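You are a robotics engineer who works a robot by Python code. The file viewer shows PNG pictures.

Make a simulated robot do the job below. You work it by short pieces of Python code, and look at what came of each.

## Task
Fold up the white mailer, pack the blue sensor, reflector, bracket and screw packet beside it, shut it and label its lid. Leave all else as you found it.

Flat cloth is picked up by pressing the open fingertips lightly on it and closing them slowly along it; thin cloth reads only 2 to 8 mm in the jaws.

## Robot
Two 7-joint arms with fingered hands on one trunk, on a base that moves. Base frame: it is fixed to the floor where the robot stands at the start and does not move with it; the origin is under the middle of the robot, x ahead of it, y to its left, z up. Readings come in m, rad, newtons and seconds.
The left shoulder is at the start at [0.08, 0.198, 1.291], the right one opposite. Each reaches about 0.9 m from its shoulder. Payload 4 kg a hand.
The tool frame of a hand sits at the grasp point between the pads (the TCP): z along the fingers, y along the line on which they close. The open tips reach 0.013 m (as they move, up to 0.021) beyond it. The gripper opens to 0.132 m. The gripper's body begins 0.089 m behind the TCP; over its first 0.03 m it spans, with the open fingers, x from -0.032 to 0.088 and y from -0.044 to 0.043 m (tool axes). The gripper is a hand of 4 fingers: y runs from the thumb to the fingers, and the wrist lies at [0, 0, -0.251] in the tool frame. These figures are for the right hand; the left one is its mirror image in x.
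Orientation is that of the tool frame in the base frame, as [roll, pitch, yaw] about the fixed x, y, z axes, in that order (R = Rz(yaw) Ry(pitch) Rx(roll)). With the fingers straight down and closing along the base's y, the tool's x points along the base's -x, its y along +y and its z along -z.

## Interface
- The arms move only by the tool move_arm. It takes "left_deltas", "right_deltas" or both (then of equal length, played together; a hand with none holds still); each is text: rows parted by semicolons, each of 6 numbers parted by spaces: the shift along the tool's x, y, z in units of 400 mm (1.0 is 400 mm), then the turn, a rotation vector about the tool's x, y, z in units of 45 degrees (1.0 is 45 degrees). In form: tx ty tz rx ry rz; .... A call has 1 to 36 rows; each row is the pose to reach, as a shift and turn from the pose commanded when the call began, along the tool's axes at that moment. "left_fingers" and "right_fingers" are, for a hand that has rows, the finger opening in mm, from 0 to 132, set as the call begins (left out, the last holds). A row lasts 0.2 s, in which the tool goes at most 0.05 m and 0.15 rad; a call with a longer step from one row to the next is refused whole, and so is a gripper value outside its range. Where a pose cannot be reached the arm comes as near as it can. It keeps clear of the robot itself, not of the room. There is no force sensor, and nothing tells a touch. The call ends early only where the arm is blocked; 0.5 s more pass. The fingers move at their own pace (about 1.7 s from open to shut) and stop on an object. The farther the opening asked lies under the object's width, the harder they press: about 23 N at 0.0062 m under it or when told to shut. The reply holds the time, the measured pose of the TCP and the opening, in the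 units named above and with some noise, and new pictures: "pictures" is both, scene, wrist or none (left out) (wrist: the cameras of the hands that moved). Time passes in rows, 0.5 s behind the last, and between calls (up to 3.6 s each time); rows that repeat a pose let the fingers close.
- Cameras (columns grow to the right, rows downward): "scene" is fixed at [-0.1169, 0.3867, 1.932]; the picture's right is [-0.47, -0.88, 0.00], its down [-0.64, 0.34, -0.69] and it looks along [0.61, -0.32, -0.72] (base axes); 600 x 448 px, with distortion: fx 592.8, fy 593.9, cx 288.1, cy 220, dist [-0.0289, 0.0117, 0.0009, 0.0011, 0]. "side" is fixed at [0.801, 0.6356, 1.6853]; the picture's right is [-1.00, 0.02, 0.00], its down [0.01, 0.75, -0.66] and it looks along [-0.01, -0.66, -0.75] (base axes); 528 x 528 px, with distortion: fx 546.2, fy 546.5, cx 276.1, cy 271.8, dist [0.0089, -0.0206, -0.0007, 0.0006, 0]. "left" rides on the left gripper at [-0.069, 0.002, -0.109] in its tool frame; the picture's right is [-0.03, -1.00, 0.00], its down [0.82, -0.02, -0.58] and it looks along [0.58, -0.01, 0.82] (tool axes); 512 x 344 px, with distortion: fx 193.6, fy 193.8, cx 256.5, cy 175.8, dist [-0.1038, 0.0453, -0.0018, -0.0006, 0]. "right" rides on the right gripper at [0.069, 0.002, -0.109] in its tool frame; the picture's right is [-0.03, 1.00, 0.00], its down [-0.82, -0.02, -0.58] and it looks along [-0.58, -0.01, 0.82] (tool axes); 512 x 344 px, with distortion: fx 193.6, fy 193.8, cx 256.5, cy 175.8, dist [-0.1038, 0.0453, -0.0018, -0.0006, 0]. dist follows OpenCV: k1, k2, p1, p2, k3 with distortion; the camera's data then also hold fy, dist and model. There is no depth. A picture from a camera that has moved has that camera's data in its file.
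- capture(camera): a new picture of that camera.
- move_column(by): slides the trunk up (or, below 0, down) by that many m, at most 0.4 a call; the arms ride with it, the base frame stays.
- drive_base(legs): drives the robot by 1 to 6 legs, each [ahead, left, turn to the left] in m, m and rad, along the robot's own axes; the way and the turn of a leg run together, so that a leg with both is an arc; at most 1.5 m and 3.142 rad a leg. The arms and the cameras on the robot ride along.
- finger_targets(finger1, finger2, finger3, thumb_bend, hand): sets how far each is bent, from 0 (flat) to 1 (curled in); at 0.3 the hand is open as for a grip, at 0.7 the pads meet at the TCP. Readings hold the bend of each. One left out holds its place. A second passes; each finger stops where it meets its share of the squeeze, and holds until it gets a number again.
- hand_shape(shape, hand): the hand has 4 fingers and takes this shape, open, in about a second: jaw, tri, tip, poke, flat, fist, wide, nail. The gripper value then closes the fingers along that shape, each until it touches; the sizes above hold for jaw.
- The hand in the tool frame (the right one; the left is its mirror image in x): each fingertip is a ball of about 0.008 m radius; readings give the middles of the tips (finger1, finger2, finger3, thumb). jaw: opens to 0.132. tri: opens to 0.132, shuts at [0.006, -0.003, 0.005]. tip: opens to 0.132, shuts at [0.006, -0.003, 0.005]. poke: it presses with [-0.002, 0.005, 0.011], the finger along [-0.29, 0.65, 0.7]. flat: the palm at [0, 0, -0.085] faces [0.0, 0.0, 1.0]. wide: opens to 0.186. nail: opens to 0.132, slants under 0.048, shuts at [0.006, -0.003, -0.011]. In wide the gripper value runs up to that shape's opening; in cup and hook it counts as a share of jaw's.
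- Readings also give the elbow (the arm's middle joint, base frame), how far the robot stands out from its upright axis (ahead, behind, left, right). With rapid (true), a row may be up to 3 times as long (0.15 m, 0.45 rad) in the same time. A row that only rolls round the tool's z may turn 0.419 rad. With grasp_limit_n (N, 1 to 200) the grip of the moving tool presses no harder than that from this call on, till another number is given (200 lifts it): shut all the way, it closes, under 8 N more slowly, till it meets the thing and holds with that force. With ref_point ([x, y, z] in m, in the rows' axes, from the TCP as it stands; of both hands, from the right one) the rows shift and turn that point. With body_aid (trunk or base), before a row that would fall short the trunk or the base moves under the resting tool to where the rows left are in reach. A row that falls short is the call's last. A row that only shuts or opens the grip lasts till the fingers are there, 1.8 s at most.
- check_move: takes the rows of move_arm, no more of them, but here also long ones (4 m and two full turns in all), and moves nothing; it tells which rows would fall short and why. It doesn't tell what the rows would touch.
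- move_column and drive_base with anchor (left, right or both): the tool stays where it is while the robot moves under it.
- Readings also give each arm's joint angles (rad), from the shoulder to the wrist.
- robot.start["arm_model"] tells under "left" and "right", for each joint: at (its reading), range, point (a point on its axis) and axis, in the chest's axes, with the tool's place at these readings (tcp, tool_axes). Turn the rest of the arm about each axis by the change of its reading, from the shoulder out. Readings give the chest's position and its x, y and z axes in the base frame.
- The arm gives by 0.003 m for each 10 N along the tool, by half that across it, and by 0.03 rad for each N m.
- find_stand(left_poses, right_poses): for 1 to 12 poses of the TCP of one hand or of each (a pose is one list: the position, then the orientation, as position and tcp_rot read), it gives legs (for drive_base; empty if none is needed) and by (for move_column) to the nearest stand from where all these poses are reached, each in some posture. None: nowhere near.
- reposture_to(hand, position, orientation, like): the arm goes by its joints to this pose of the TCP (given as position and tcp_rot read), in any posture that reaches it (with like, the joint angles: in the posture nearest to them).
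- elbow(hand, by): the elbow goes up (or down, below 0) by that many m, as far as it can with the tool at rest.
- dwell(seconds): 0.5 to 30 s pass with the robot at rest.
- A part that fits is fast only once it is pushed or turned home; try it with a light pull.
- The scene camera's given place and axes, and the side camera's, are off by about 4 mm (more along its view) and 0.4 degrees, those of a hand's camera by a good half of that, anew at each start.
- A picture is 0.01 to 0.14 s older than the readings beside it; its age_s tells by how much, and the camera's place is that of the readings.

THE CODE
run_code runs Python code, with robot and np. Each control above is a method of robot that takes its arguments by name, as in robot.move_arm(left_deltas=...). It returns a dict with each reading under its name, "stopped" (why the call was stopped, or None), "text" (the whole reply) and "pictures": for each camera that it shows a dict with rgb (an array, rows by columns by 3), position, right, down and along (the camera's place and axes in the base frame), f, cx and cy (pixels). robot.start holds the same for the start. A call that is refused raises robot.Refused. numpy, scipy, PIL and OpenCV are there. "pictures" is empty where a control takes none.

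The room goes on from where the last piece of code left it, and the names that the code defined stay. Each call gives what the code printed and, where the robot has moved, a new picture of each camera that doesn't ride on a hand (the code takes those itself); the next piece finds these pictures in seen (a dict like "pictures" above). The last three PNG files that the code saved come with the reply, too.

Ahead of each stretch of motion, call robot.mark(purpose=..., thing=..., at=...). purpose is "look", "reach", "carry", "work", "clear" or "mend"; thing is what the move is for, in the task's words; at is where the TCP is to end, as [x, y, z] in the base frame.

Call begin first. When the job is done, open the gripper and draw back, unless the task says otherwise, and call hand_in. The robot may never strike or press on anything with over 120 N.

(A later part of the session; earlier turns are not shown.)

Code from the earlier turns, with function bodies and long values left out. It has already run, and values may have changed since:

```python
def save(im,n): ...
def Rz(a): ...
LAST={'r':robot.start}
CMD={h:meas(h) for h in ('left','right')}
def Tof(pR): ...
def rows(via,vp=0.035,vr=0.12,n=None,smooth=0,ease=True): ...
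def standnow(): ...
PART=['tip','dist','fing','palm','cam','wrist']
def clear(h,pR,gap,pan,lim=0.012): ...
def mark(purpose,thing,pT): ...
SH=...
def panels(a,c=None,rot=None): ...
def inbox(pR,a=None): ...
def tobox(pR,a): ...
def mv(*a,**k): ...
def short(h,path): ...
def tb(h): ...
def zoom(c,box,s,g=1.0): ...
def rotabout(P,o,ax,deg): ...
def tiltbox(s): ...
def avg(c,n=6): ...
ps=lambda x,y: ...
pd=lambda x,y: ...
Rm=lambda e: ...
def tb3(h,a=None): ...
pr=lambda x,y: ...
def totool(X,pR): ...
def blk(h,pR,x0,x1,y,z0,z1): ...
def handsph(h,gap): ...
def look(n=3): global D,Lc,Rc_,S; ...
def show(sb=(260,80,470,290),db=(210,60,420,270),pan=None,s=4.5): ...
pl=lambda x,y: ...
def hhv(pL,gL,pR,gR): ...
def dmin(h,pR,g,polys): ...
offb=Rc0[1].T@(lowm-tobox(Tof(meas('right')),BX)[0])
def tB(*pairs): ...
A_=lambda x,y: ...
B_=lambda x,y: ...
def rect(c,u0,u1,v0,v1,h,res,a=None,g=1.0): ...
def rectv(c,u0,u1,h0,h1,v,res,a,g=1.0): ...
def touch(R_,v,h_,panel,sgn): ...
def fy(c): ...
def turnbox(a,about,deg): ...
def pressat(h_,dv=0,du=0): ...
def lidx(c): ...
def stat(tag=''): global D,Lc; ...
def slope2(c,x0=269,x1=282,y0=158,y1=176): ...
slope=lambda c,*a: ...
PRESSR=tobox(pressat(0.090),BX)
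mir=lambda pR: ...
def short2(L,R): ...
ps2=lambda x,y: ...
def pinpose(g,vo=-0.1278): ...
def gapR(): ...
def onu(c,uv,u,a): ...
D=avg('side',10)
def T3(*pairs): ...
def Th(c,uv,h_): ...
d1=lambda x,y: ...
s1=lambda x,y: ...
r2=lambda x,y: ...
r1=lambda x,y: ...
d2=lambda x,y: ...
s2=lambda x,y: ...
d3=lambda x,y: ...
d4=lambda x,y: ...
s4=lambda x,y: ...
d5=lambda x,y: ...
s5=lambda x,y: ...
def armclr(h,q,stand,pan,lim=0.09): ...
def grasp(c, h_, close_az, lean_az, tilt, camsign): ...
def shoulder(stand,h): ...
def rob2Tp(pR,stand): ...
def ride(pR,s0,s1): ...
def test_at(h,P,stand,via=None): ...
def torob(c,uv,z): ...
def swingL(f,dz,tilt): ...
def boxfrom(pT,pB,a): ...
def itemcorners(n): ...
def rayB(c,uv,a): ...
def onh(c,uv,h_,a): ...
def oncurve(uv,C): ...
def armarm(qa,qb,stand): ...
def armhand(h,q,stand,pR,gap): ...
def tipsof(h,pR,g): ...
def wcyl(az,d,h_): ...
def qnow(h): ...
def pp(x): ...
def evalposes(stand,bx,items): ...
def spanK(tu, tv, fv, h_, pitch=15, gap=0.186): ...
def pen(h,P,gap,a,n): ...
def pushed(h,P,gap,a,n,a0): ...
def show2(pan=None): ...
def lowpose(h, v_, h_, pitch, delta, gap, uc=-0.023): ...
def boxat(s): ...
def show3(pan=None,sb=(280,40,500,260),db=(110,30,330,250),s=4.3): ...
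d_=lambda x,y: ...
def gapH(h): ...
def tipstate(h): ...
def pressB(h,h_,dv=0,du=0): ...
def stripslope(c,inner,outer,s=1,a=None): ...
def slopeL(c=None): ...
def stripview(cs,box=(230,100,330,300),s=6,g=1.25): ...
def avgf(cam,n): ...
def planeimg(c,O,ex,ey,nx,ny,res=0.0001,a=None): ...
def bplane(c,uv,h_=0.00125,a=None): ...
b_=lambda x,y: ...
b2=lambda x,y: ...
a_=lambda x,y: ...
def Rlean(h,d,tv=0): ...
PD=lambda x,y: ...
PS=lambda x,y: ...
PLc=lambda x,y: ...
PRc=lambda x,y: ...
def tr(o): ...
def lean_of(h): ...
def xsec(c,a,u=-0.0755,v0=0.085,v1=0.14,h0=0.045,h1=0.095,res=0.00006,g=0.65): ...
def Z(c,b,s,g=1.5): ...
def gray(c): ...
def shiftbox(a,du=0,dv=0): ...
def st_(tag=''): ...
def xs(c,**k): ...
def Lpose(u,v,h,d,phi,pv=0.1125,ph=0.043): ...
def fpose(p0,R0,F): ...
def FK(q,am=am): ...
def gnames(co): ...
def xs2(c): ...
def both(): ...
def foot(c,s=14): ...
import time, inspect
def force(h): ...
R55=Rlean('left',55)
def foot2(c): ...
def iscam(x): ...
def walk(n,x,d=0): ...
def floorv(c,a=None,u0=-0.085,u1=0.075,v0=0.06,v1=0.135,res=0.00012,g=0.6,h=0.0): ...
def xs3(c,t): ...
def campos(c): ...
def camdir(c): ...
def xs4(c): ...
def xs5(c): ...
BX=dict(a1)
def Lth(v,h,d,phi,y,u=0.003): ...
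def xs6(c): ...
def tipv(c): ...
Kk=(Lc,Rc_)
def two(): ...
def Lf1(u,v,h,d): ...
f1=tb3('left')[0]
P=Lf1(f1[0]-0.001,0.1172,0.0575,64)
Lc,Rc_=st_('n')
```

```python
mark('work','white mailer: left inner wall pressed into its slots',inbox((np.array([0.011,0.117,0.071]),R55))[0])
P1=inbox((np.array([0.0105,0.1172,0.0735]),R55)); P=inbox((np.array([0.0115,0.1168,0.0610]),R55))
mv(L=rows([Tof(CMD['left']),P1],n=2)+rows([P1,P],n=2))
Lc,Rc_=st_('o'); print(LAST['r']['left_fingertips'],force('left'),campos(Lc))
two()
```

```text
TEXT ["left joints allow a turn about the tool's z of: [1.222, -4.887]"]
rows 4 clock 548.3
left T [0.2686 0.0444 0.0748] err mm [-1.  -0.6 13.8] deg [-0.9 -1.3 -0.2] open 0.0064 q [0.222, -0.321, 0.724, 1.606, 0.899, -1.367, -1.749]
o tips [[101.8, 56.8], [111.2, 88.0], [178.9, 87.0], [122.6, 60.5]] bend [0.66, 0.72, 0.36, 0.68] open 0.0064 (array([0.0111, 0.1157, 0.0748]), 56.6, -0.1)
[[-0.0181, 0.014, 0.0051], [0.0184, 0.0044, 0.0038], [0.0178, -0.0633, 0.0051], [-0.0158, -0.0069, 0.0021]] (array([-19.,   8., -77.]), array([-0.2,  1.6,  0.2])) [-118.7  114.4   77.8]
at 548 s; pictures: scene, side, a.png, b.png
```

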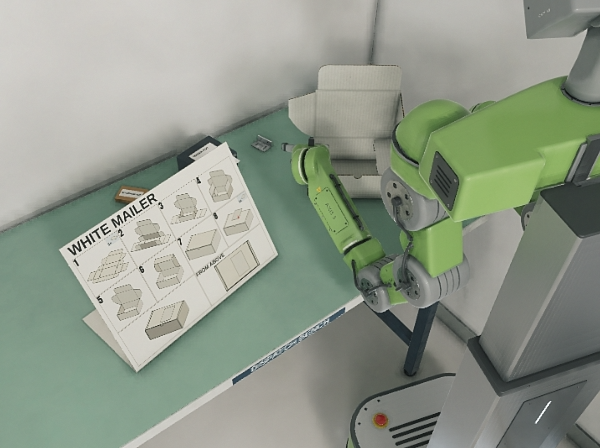

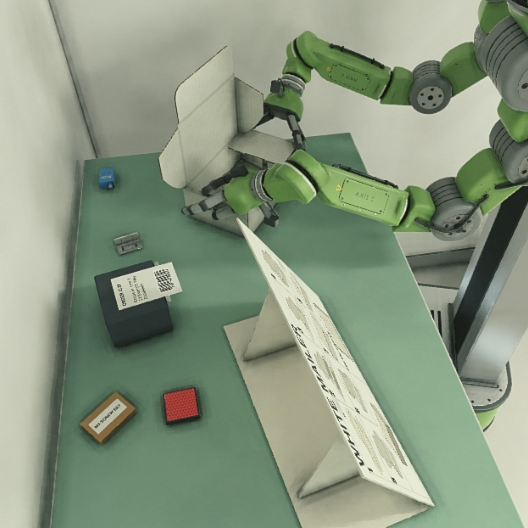

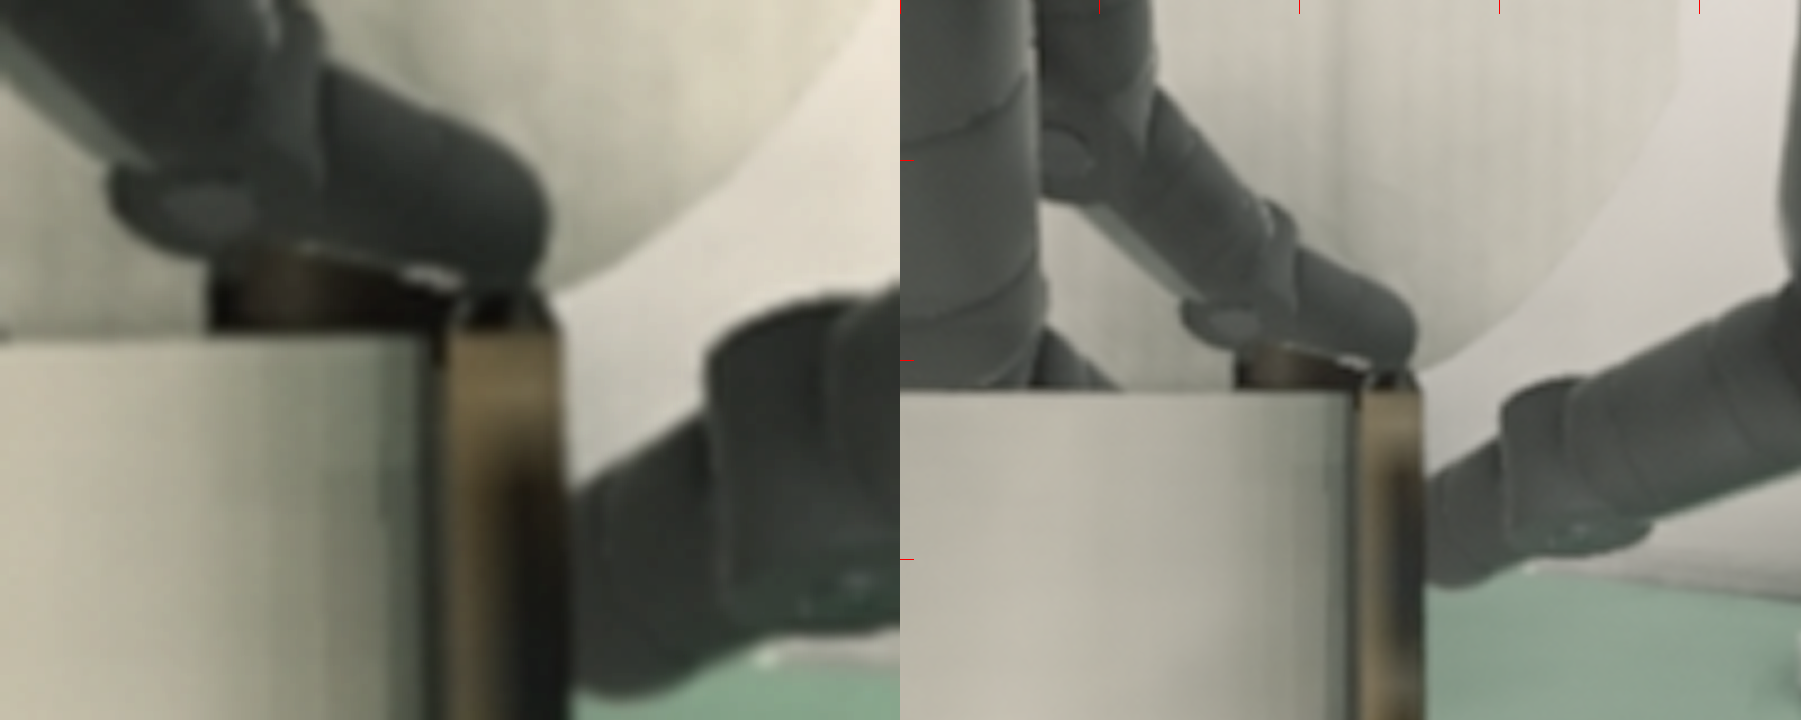

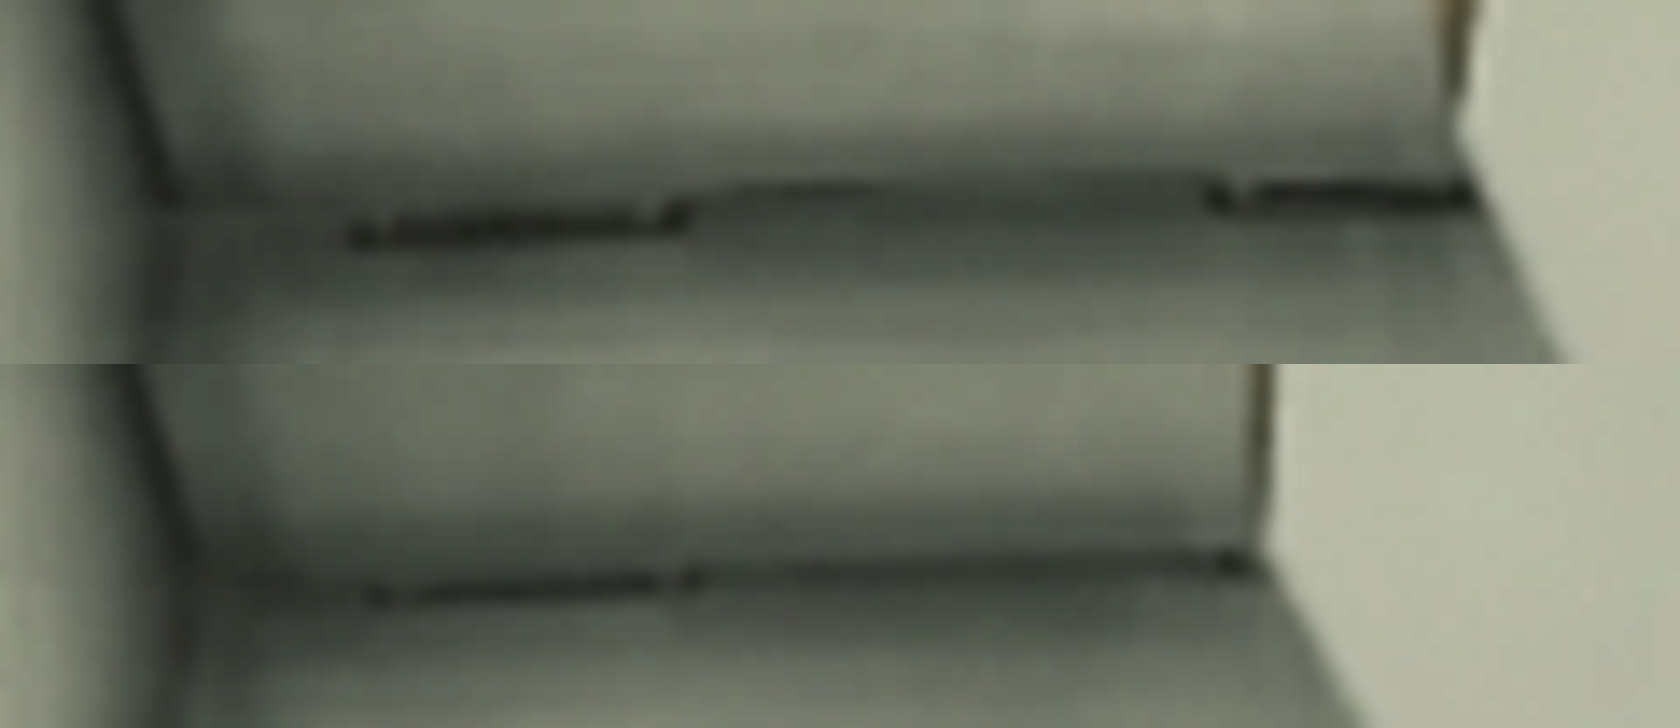

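```python
Ko=(Lc,Rc_)
P=inbox((np.array([0.0120,0.1162,0.0583]),R55))
mv(L=rows([Tof(CMD['left']),P],n=2))
Lc,Rc_=st_('p'); print(LAST['r']['left_fingertips'],force('left'),campos(Lc))
def two(ref=None):
    save(np.hstack([tipv(Lc),xsec(Lc,BX,u=-0.072,v0=0.09,v1=0.135,h0=0.062,h1=0.098,res=0.00005)[:720]]),'a.png'); save(np.vstack([foot2((ref or Kk)[1]),foot2(Rc_)]),'b.png')
two(Ko)
```

```text
TEXT ["left joints allow a turn about the tool's z of: [1.222, -4.887]"]
rows 2 clock 549.3
left T [0.2686 0.044  0.0746] err mm [-1.  -0.2 16.3] deg [-0.8 -1.4 -0.3] open 0.0064 q [0.22, -0.321, 0.723, 1.606, 0.897, -1.363, -1.752]
p tips [[101.5, 56.6], [110.8, 87.8], [178.5, 87.0], [122.4, 60.3]] bend [0.66, 0.72, 0.36, 0.68] open 0.0064 (array([0.0114, 0.1154, 0.0746]), 56.6, -0.1)
[[-0.0181, 0.014, 0.0051], [0.0184, 0.0044, 0.0038], [0.0178, -0.0633, 0.0051], [-0.0158, -0.0069, 0.0021]] (array([-22.,   6., -91.]), array([-0.3,  1.6,  0.3])) [-118.2  114.6   76.7]
at 549 s; pictures: scene, side, a.png, b.png
```

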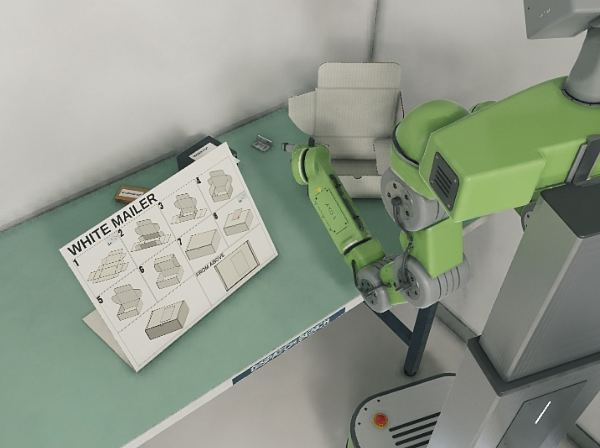

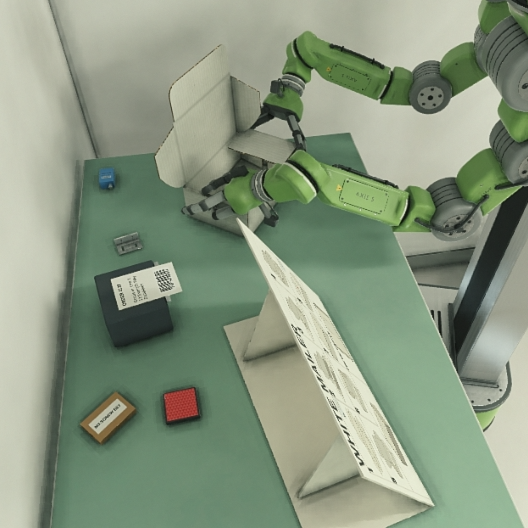

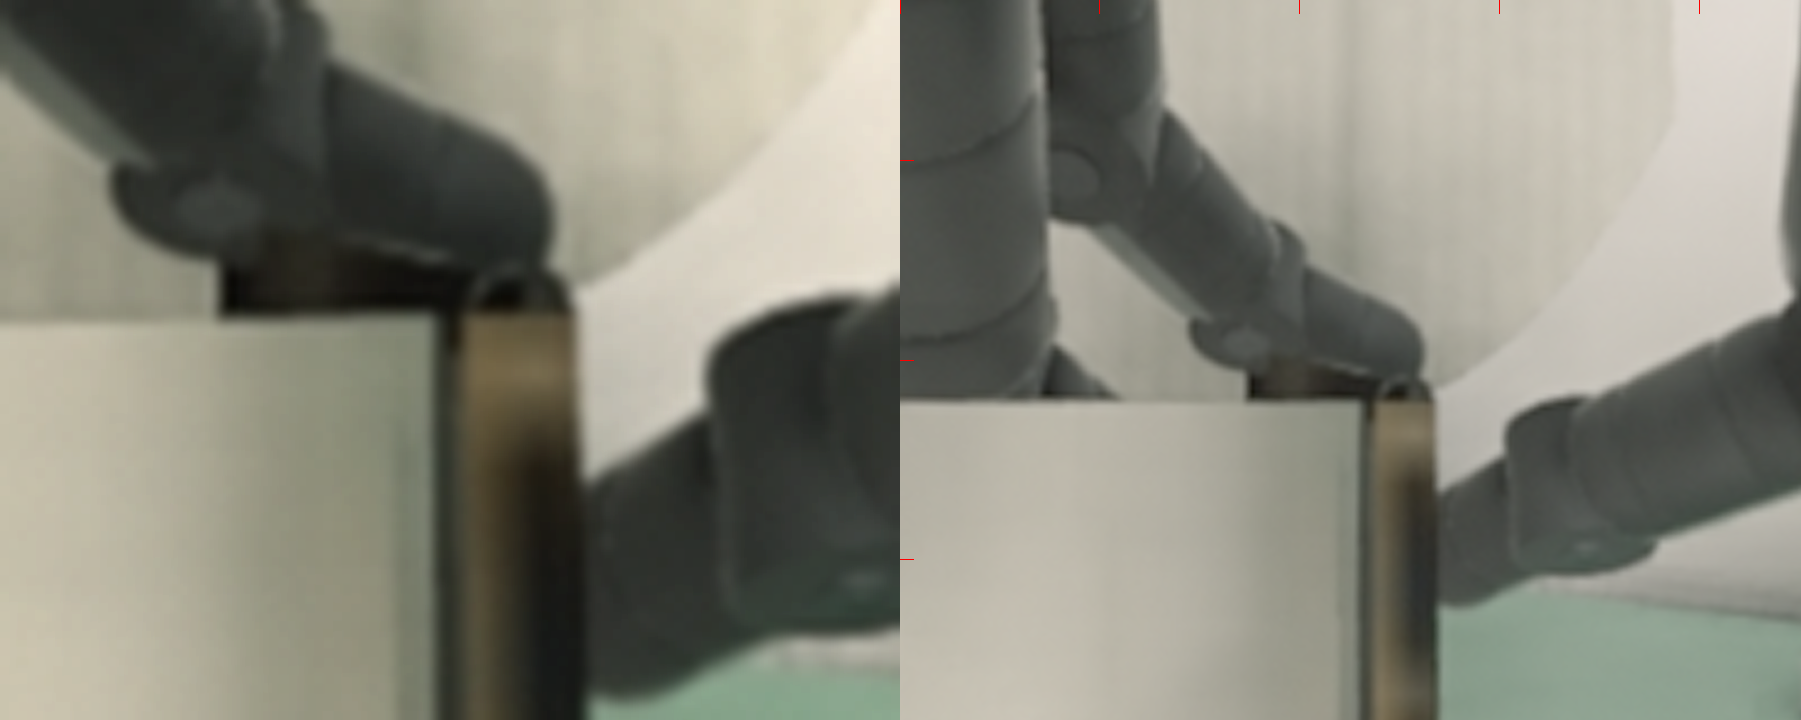

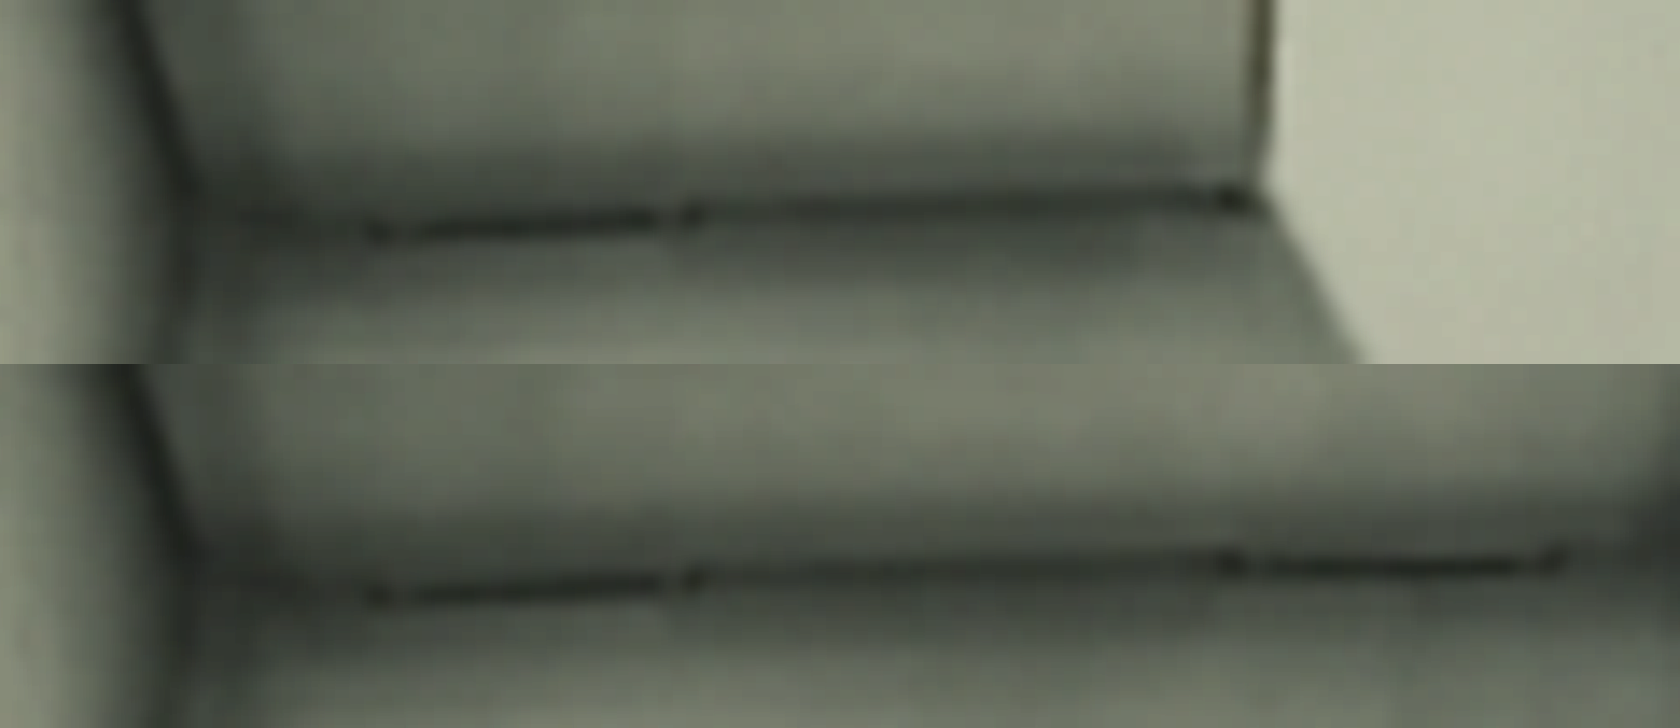

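```python
Kp=(Lc,Rc_)
LAST['r']=robot.finger_targets(finger1=0.57,thumb_bend=0.62,hand='left')
Lc,Rc_=st_('q'); print(LAST['r']['left_fingertips'],force('left'),campos(Lc))
two(Kp)
```

```text
q tips [[85.9, 54.5], [112.4, 86.9], [178.5, 84.8], [131.7, 57.1]] bend [0.56, 0.73, 0.36, 0.62] open 0.0322 (array([0.0152, 0.1153, 0.0725]), 56.4, 0.0)
[[-0.0183, 0.0295, 0.0048], [0.0179, 0.0028, 0.0009], [0.0178, -0.0633, 0.0051], [-0.0167, -0.0163, 0.0029]] (array([-36.,   6., -85.]), array([-0.3,  1.4,  0.1])) [-115.5  113.2   76. ]
at 551 s; pictures: scene, side, a.png, b.png
```

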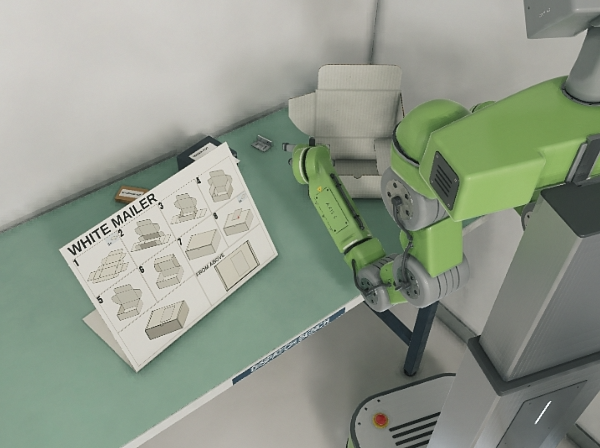

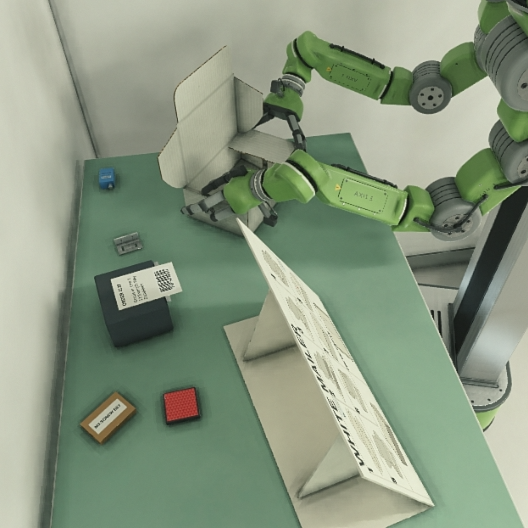

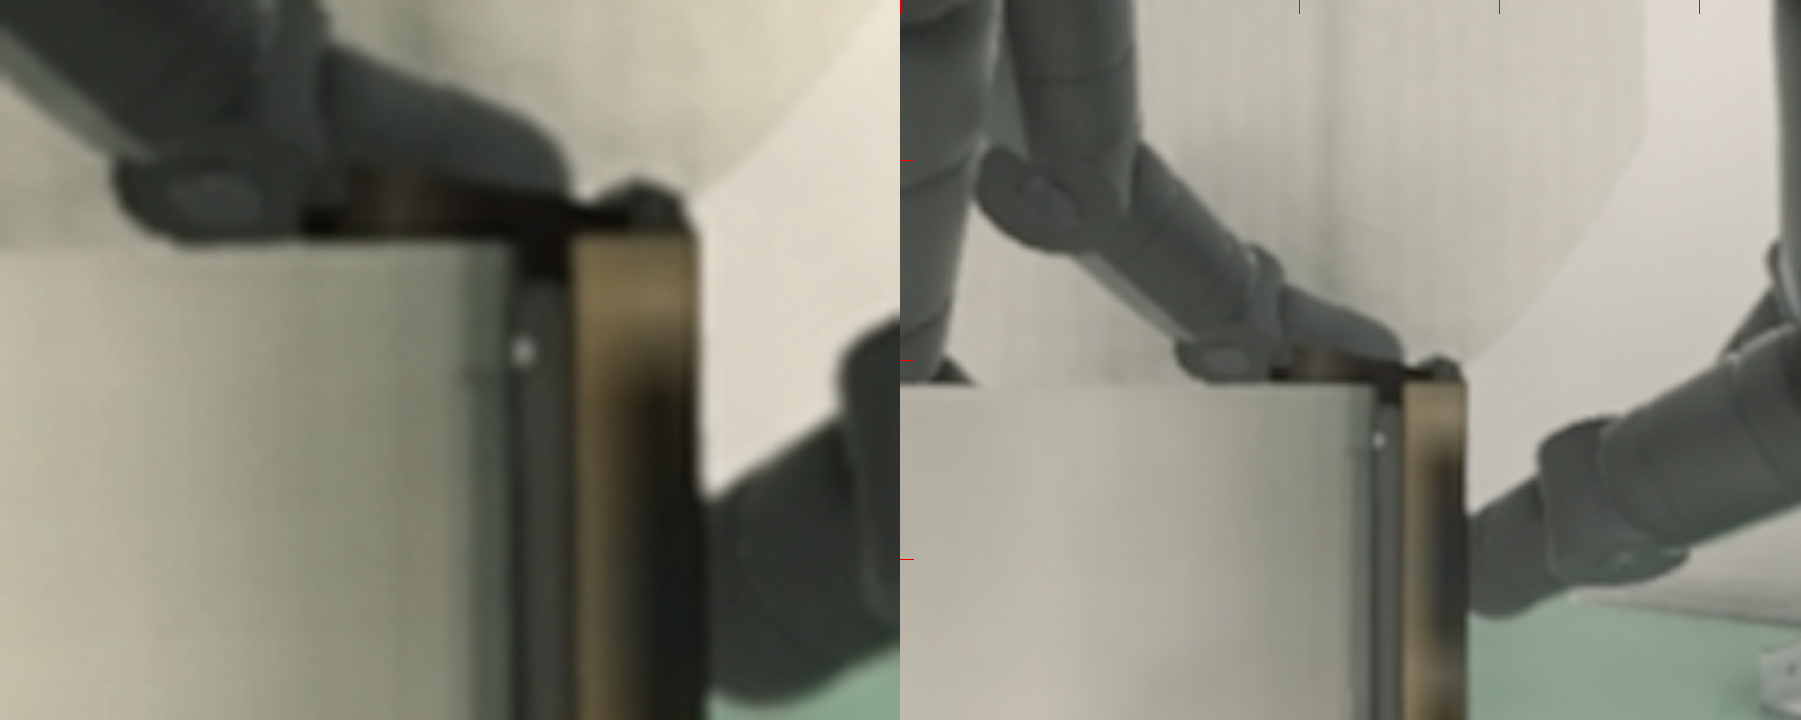

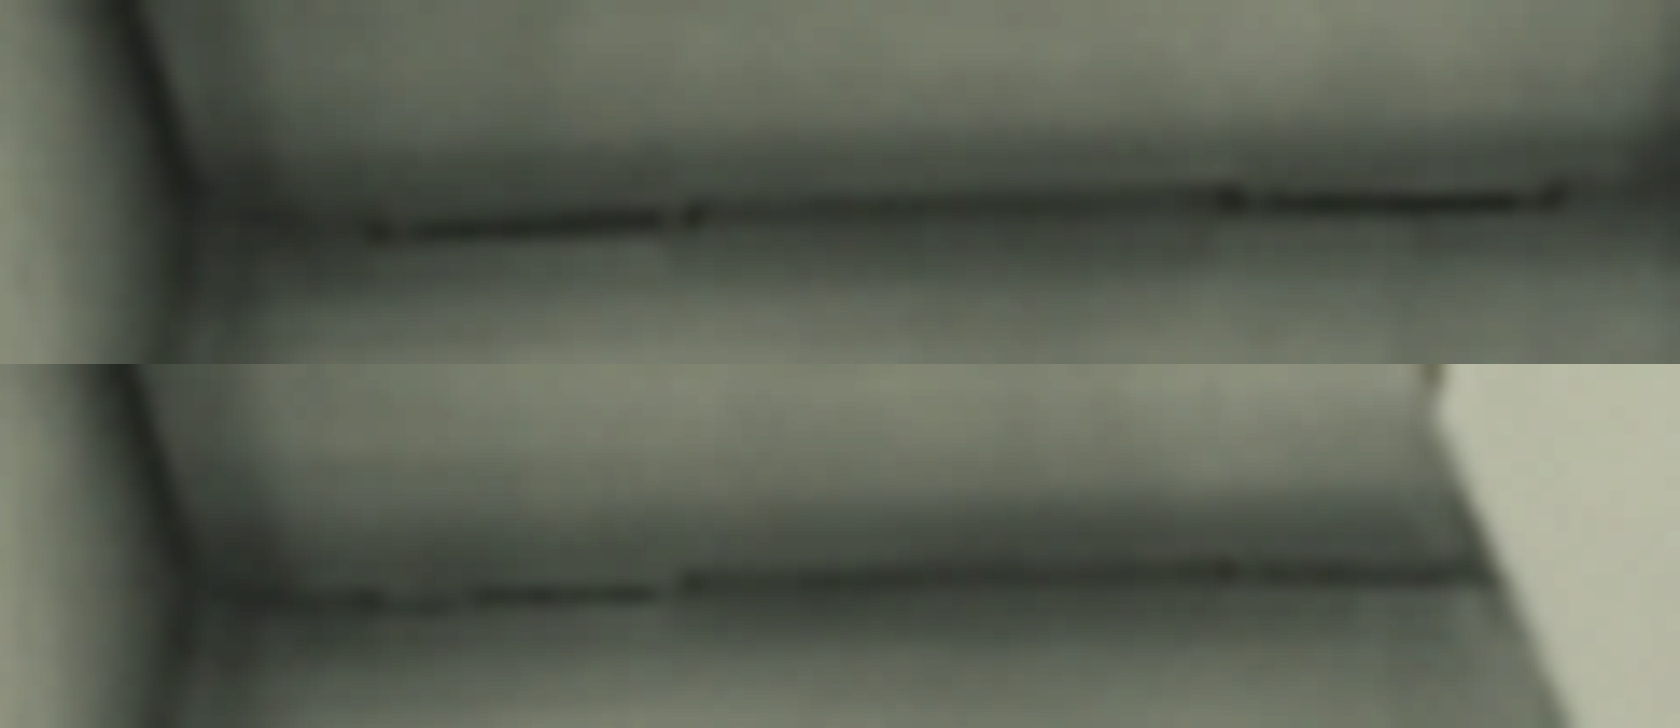

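```python
Kq=(Lc,Rc_)
P1=inbox((np.array([0.0150,0.1160,0.0745]),R55)); P=inbox((np.array([0.0150,0.1160,0.0815]),R55))
mark('clear','white mailer: left wall',P[0])
mv(L=rows([Tof(CMD['left']),P1],n=4)+rows([P1,P],n=1))
Lc,Rc_=st_('r'); print(LAST['r']['left_fingertips'],force('left'),campos(Lc))
two(Kq)
```

```text
TEXT ["left joints allow a turn about the tool's z of: [1.396, -4.887]"]
rows 5 clock 552.1
left T [0.2711 0.0407 0.0818] err mm [-0.7 -1.4  0.3] deg [ 0.   0.  -0.2] open 0.0357 q [0.208, -0.311, 0.756, 1.599, 0.888, -1.426, -1.689]
r tips [[83.3, 64.9], [106.3, 92.9], [177.7, 93.4], [134.2, 63.9]] bend [0.56, 0.7, 0.36, 0.62] open 0.0357 (array([0.0154, 0.1144, 0.0818]), 54.9, -0.2)
[[-0.0176, 0.0311, 0.0044], [0.0173, 0.0081, 0.0054], [0.0178, -0.0633, 0.0051], [-0.0182, -0.0198, 0.0053]] (array([-2., 11., -2.]), array([ 0. , -0.1,  0.2])) [-113.3  113.4   88.1]
at 552 s; pictures: scene, side, a.png, b.png
```

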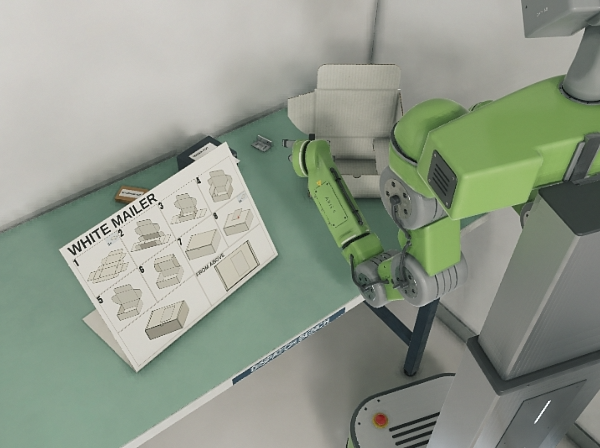

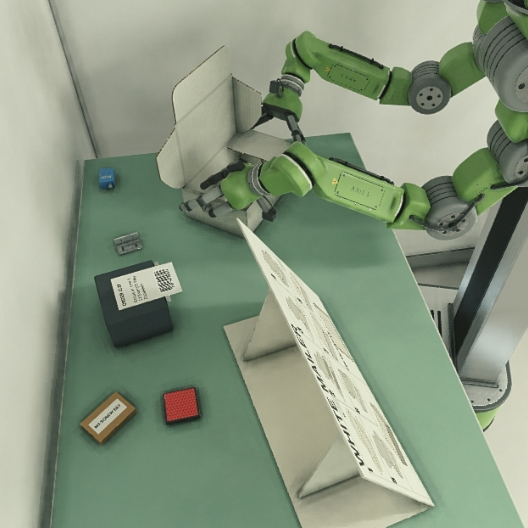

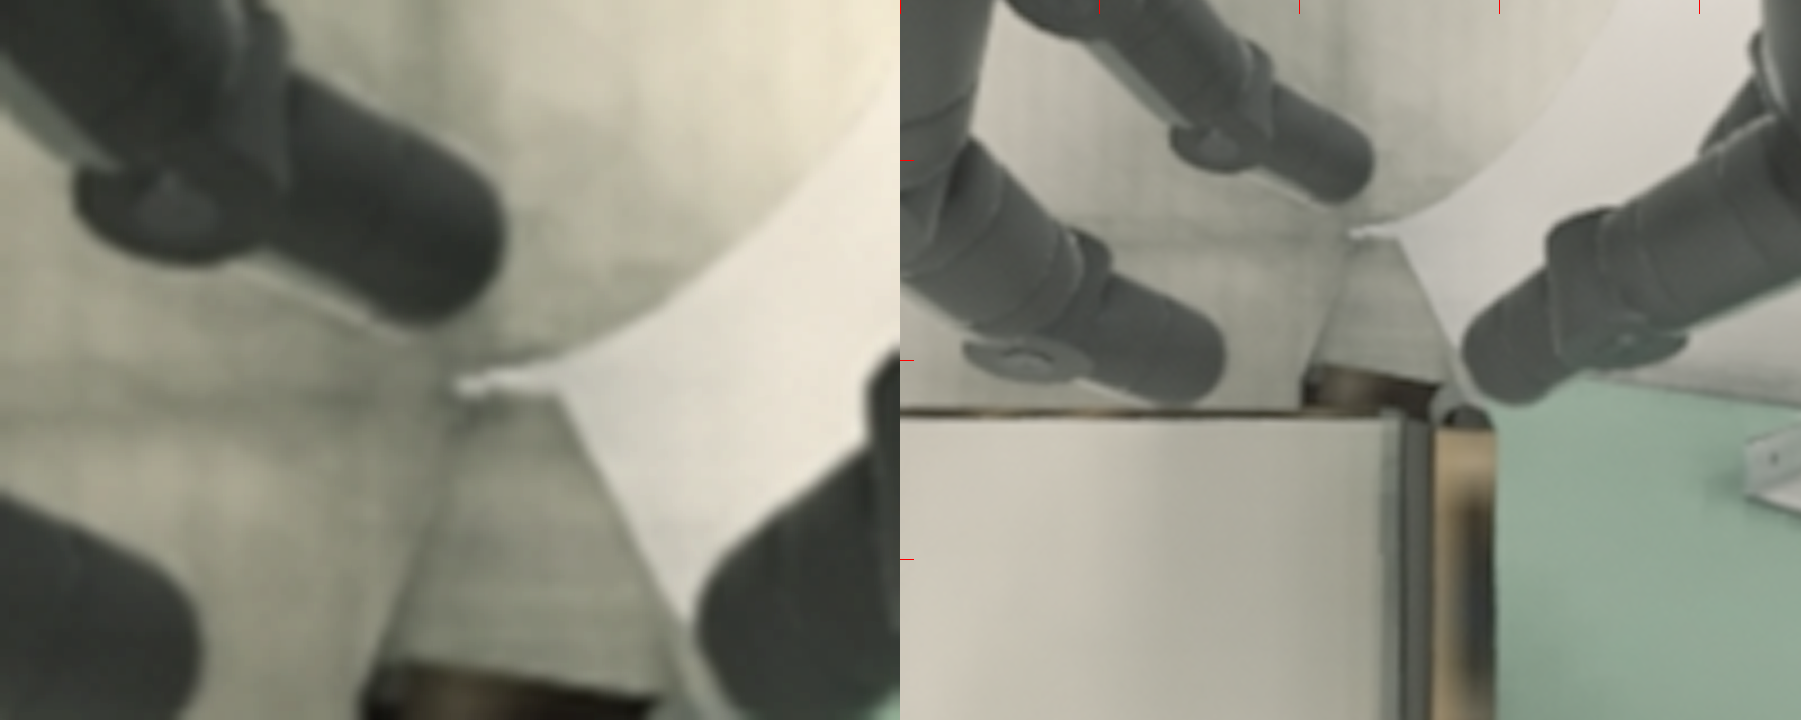

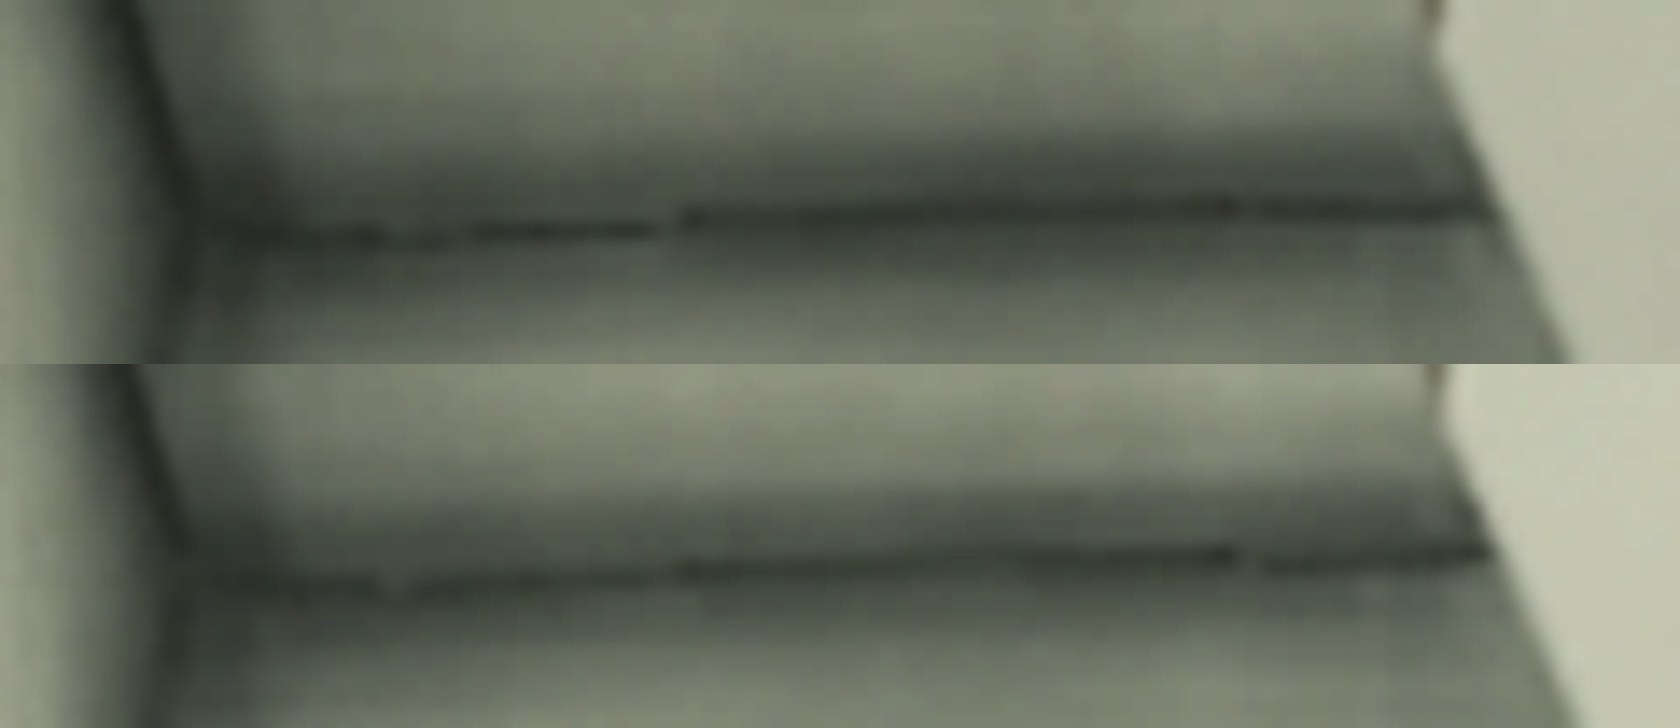

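```python
Klock=(Lc,Rc_)
print(SH['dR'],SH['lid'],SH['tuck']); print(PRESSR,offb)
print(PART)
show3(panels({**BX,'oL':90,'iL':180}))
```

```text
[(0.157, -0.108), (0.298, -0.108), (0.274, -0.178), (0.219, -0.178), (0.19, -0.157), (0.168, -0.133)] [(0.156, -0.108), (0.304, -0.108), (0.304, 0.108), (0.156, 0.108)] [(0.304, -0.103), (0.362, -0.103), (0.377, -0.088), (0.377, 0.088), (0.362, 0.103), (0.304, 0.103)]
(array([0.0355, 0.1098, 0.0964]), array([[-0.9945,  0.0739,  0.0739],
       [ 0.1045,  0.7032,  0.7032],
       [ 0.    ,  0.7071, -0.7071]])) [ 0.0006 -0.0037  0.0053]
['tip', 'dist', 'fing', 'palm', 'cam', 'wrist']
at 552 s; pictures: a.png, b.png
```

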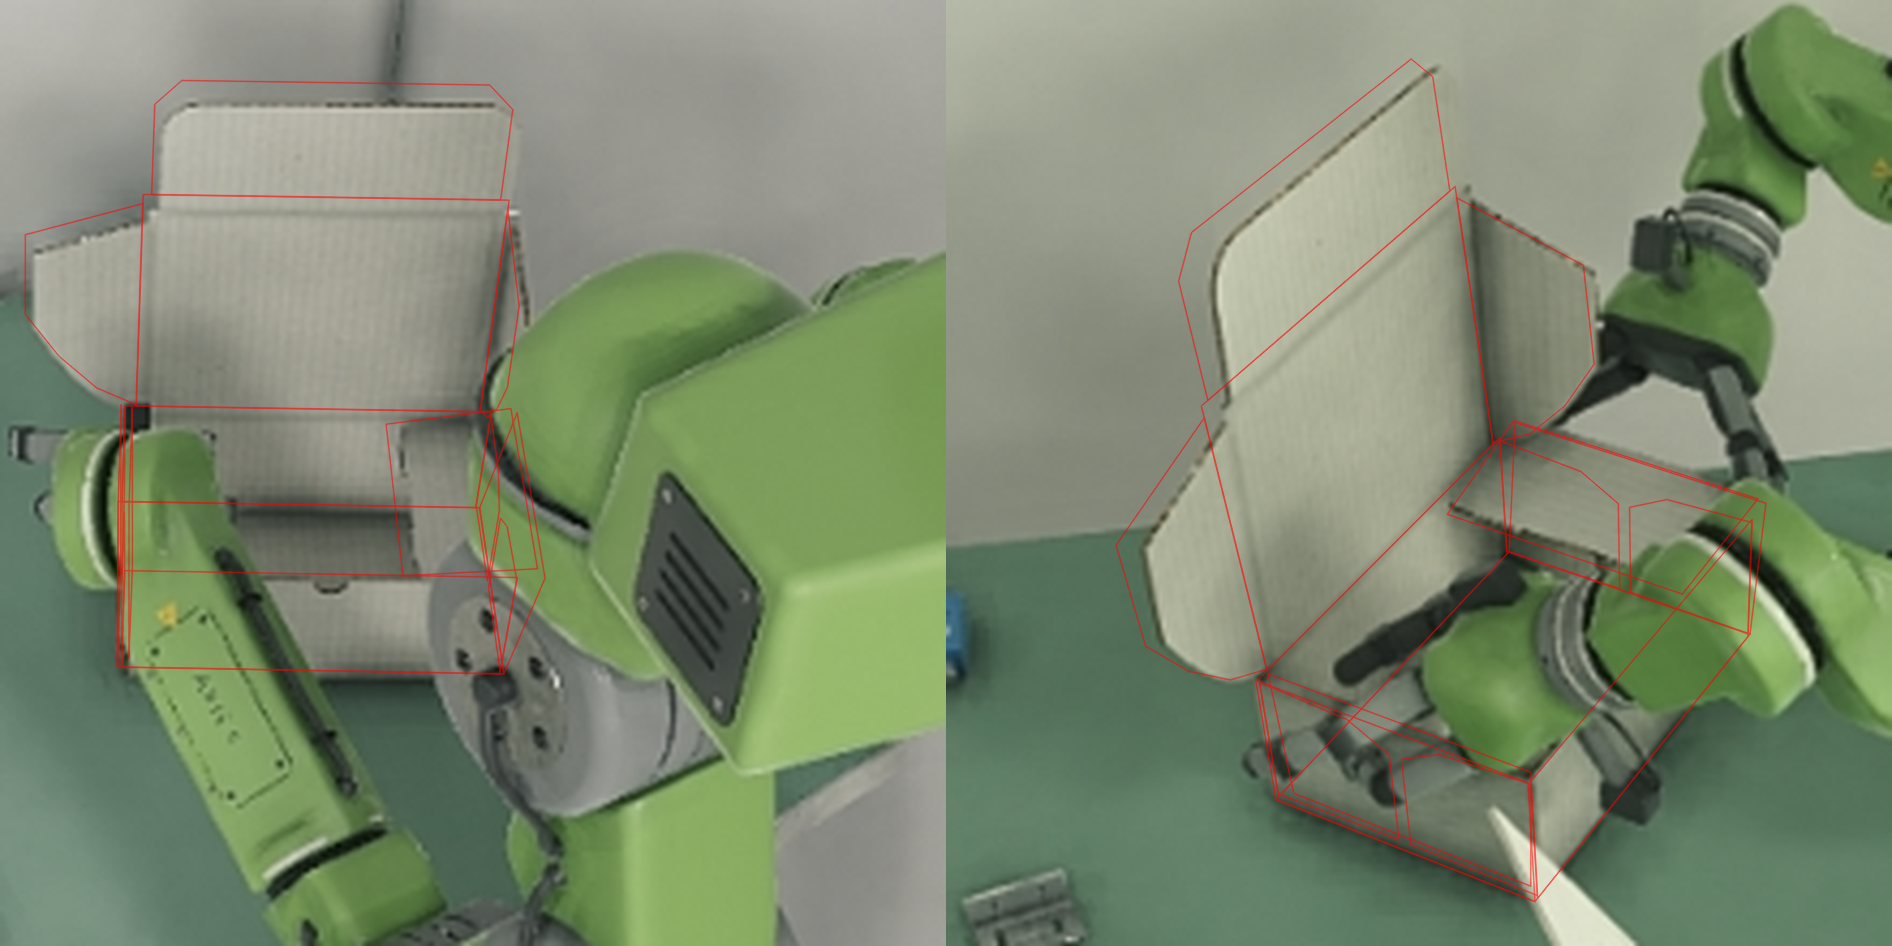

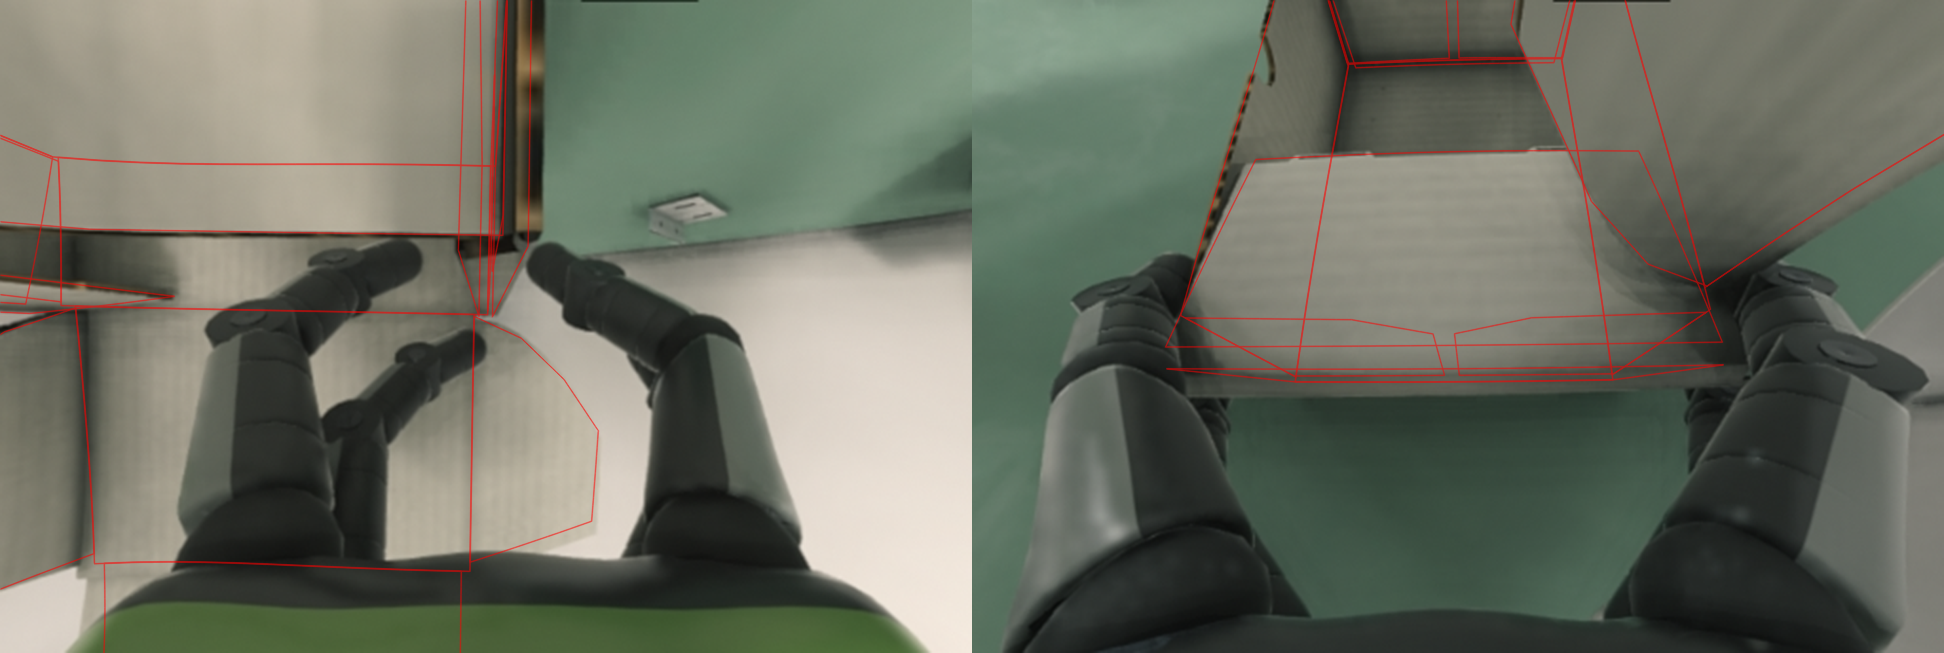

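```python
BX.update(oL=90,iL=180,lid=-2)
ST_=standnow(); print(ST_, qnow('left'), qnow('right'))
pan=panels(BX)
def Lfloor(u,v,h,d=10,yaw=-25):
    R_=Rz(yaw)@Rlean('left',d); return (np.array([u,v,h]),R_)
PF=Lfloor(0.018,0.034,0.0165)
print('floor',clear('left',inbox(PF),0.014,pan,0.025), [np.round(PF[0]+PF[1]@np.array([x,y,0.005]),4) for x in(-0.018,0.018) for y in (-0.015,0.015)])
def Rth(v,h,d,phi,y,u=-0.008): return mir(Lth(-v,h,d,phi,y,u))
panO=panels({**BX,'oR':47,'iR':108,'B':86,'F':88}); panU=panels({**BX,'oR':90,'iR':108,'B':86,'F':88}); panC=panels({**BX,'oR':90,'iR':180,'B':86,'F':88})
for nm,P,g,pn in [('pre',Rth(-0.1795,0.0415,53,-25,0.064),0.112,panO),('closed rolled',Rth(-0.1265,0.066,53,-25,0.008),0.0,panU),('level open',Rth(-0.125,0.066,53,0,0.008),0.112,panU),('press',Rth(-0.124,0.056,53,0,0.008),0.004,panC)]:
    print(nm,np.round(P[0],4),clear('right',inbox(P),g,pn,0.02))
    evalposes(ST_,BX,[(nm,'right',P)])
evalposes(ST_,BX,[('floor','left',PF)])
```

```text
(np.float64(-0.3672955176413033), np.float64(0.06573340588263785), np.float64(-20.441287101945225), np.float64(1.2681)) [ 0.208 -0.311  0.756  1.599  0.888 -1.426 -1.689] [ 0.007 -0.295  0.899  1.293  1.464 -1.822  1.023]
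floor ['base/tip -1', 'F/cam 18', 'B/fing 23', 'lid/fing 24', 'eBL/fing 23', 'iL/fing 19', 'table/tip 3'] [array([0.0091, 0.0547, 0.0085]), array([-0.0036,  0.0275,  0.0085]), array([0.0412, 0.0397, 0.0147]), array([0.0285, 0.0125, 0.0147])]
pre [-0.0012 -0.1288  0.0843] ['oR/fing 4', 'iR/fing 6']
   pre [-0.7, -0.3, 0.4, 2.0, -0.1, -1.6, 0.0] m0.56 d0.34 {} | [-0.7, -0.2, 0.3, 2.1, 2.1, 1.6, 2.2] m0.50 d0.34 {}
closed rolled [-0.0012 -0.1266  0.0851] ['eFR/tip -1', 'eBR/tip 8', 'oR/tip -4', 'iR/dist -8']
   closed rolled [-0.7, -0.4, 0.7, 1.8, -0.2, -1.5, 0.1] m0.70 d0.35 {} | [-0.7, -0.2, 0.3, 2.1, 2.1, 1.6, 2.2] m0.50 d0.35 {}
level open [-0.0012 -0.117   0.0834] ['iR/tip -8']
   level open [-0.8, -0.3, 0.9, 1.5, -0.2, -1.9, -0.0] m0.78 d0.40 {} | [-0.8, 0.0, 0.2, 1.9, 1.7, 2.0, 1.8] m0.62 d0.40 {}
press [-0.0012 -0.116   0.0734] ['F/fing 13', 'eFR/tip -0', 'eBR/tip 8', 'oR/tip -1', 'iR/tip -5']
   press [-0.8, -0.2, 0.5, 1.7, -0.2, -1.9, -0.0] m0.85 d0.40 {} | [-0.8, -0.1, 0.5, 1.7, 1.7, 1.9, 1.9] m0.82 d0.40 {}
   floor [-0.1, 0.3, 0.5, 1.3, 1.1, -2.5, -1.3] m0.40 d0.50 {} | [-0.1, 0.3, 0.4, 1.3, 2.3, 2.5, -0.0] m0.38 d0.50 {}
at 552 s; pictures: none, as the robot has not moved
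```

```python
PFp=Lfloor(0.018,0.034,0.0128)
via=[(np.array([0.008,0.1135,0.110]),Rlean('left',50)),(np.array([0.004,0.100,0.130]),Rz(-6)@Rlean('left',38)),(np.array([0.008,0.060,0.128]),Rz(-17)@Rlean('left',22)),Lfloor(0.016,0.036,0.095,12,-24),Lfloor(0.018,0.034,0.035)]
path=rows([Tof(CMD['left'])]+[inbox(P) for P in via],vp=0.03,smooth=4)
path+=rows([path[-1],inbox(Lfloor(0.018,0.034,0.019))],n=2)
print(len(path),short('left',path))
for i,P in enumerate(path):
    g=max(0.014,0.132-0.078*0.2*(i+2)); print(i,round(g,3),np.round(tobox(P,BX)[0],3),clear('left',P,g,pan,0.012))
pathL=path
```

```text
13 every row is in reach
0 0.101 [0.011 0.115 0.096] []
1 0.085 [0.007 0.109 0.116] []
2 0.07 [0.005 0.102 0.126] []
3 0.054 [0.005 0.091 0.13 ] []
4 0.038 [0.006 0.077 0.129] []
5 0.023 [0.008 0.063 0.127] []
6 0.014 [0.012 0.049 0.113] []
7 0.014 [0.016 0.037 0.091] []
8 0.014 [0.017 0.035 0.062] []
9 0.014 [0.018 0.034 0.044] []
10 0.014 [0.018 0.034 0.035] []
11 0.014 [0.018 0.034 0.027] ['base/tip 10']
12 0.014 [0.018 0.034 0.019] ['base/tip 2', 'table/tip 5']
at 552 s; pictures: scene, side
```

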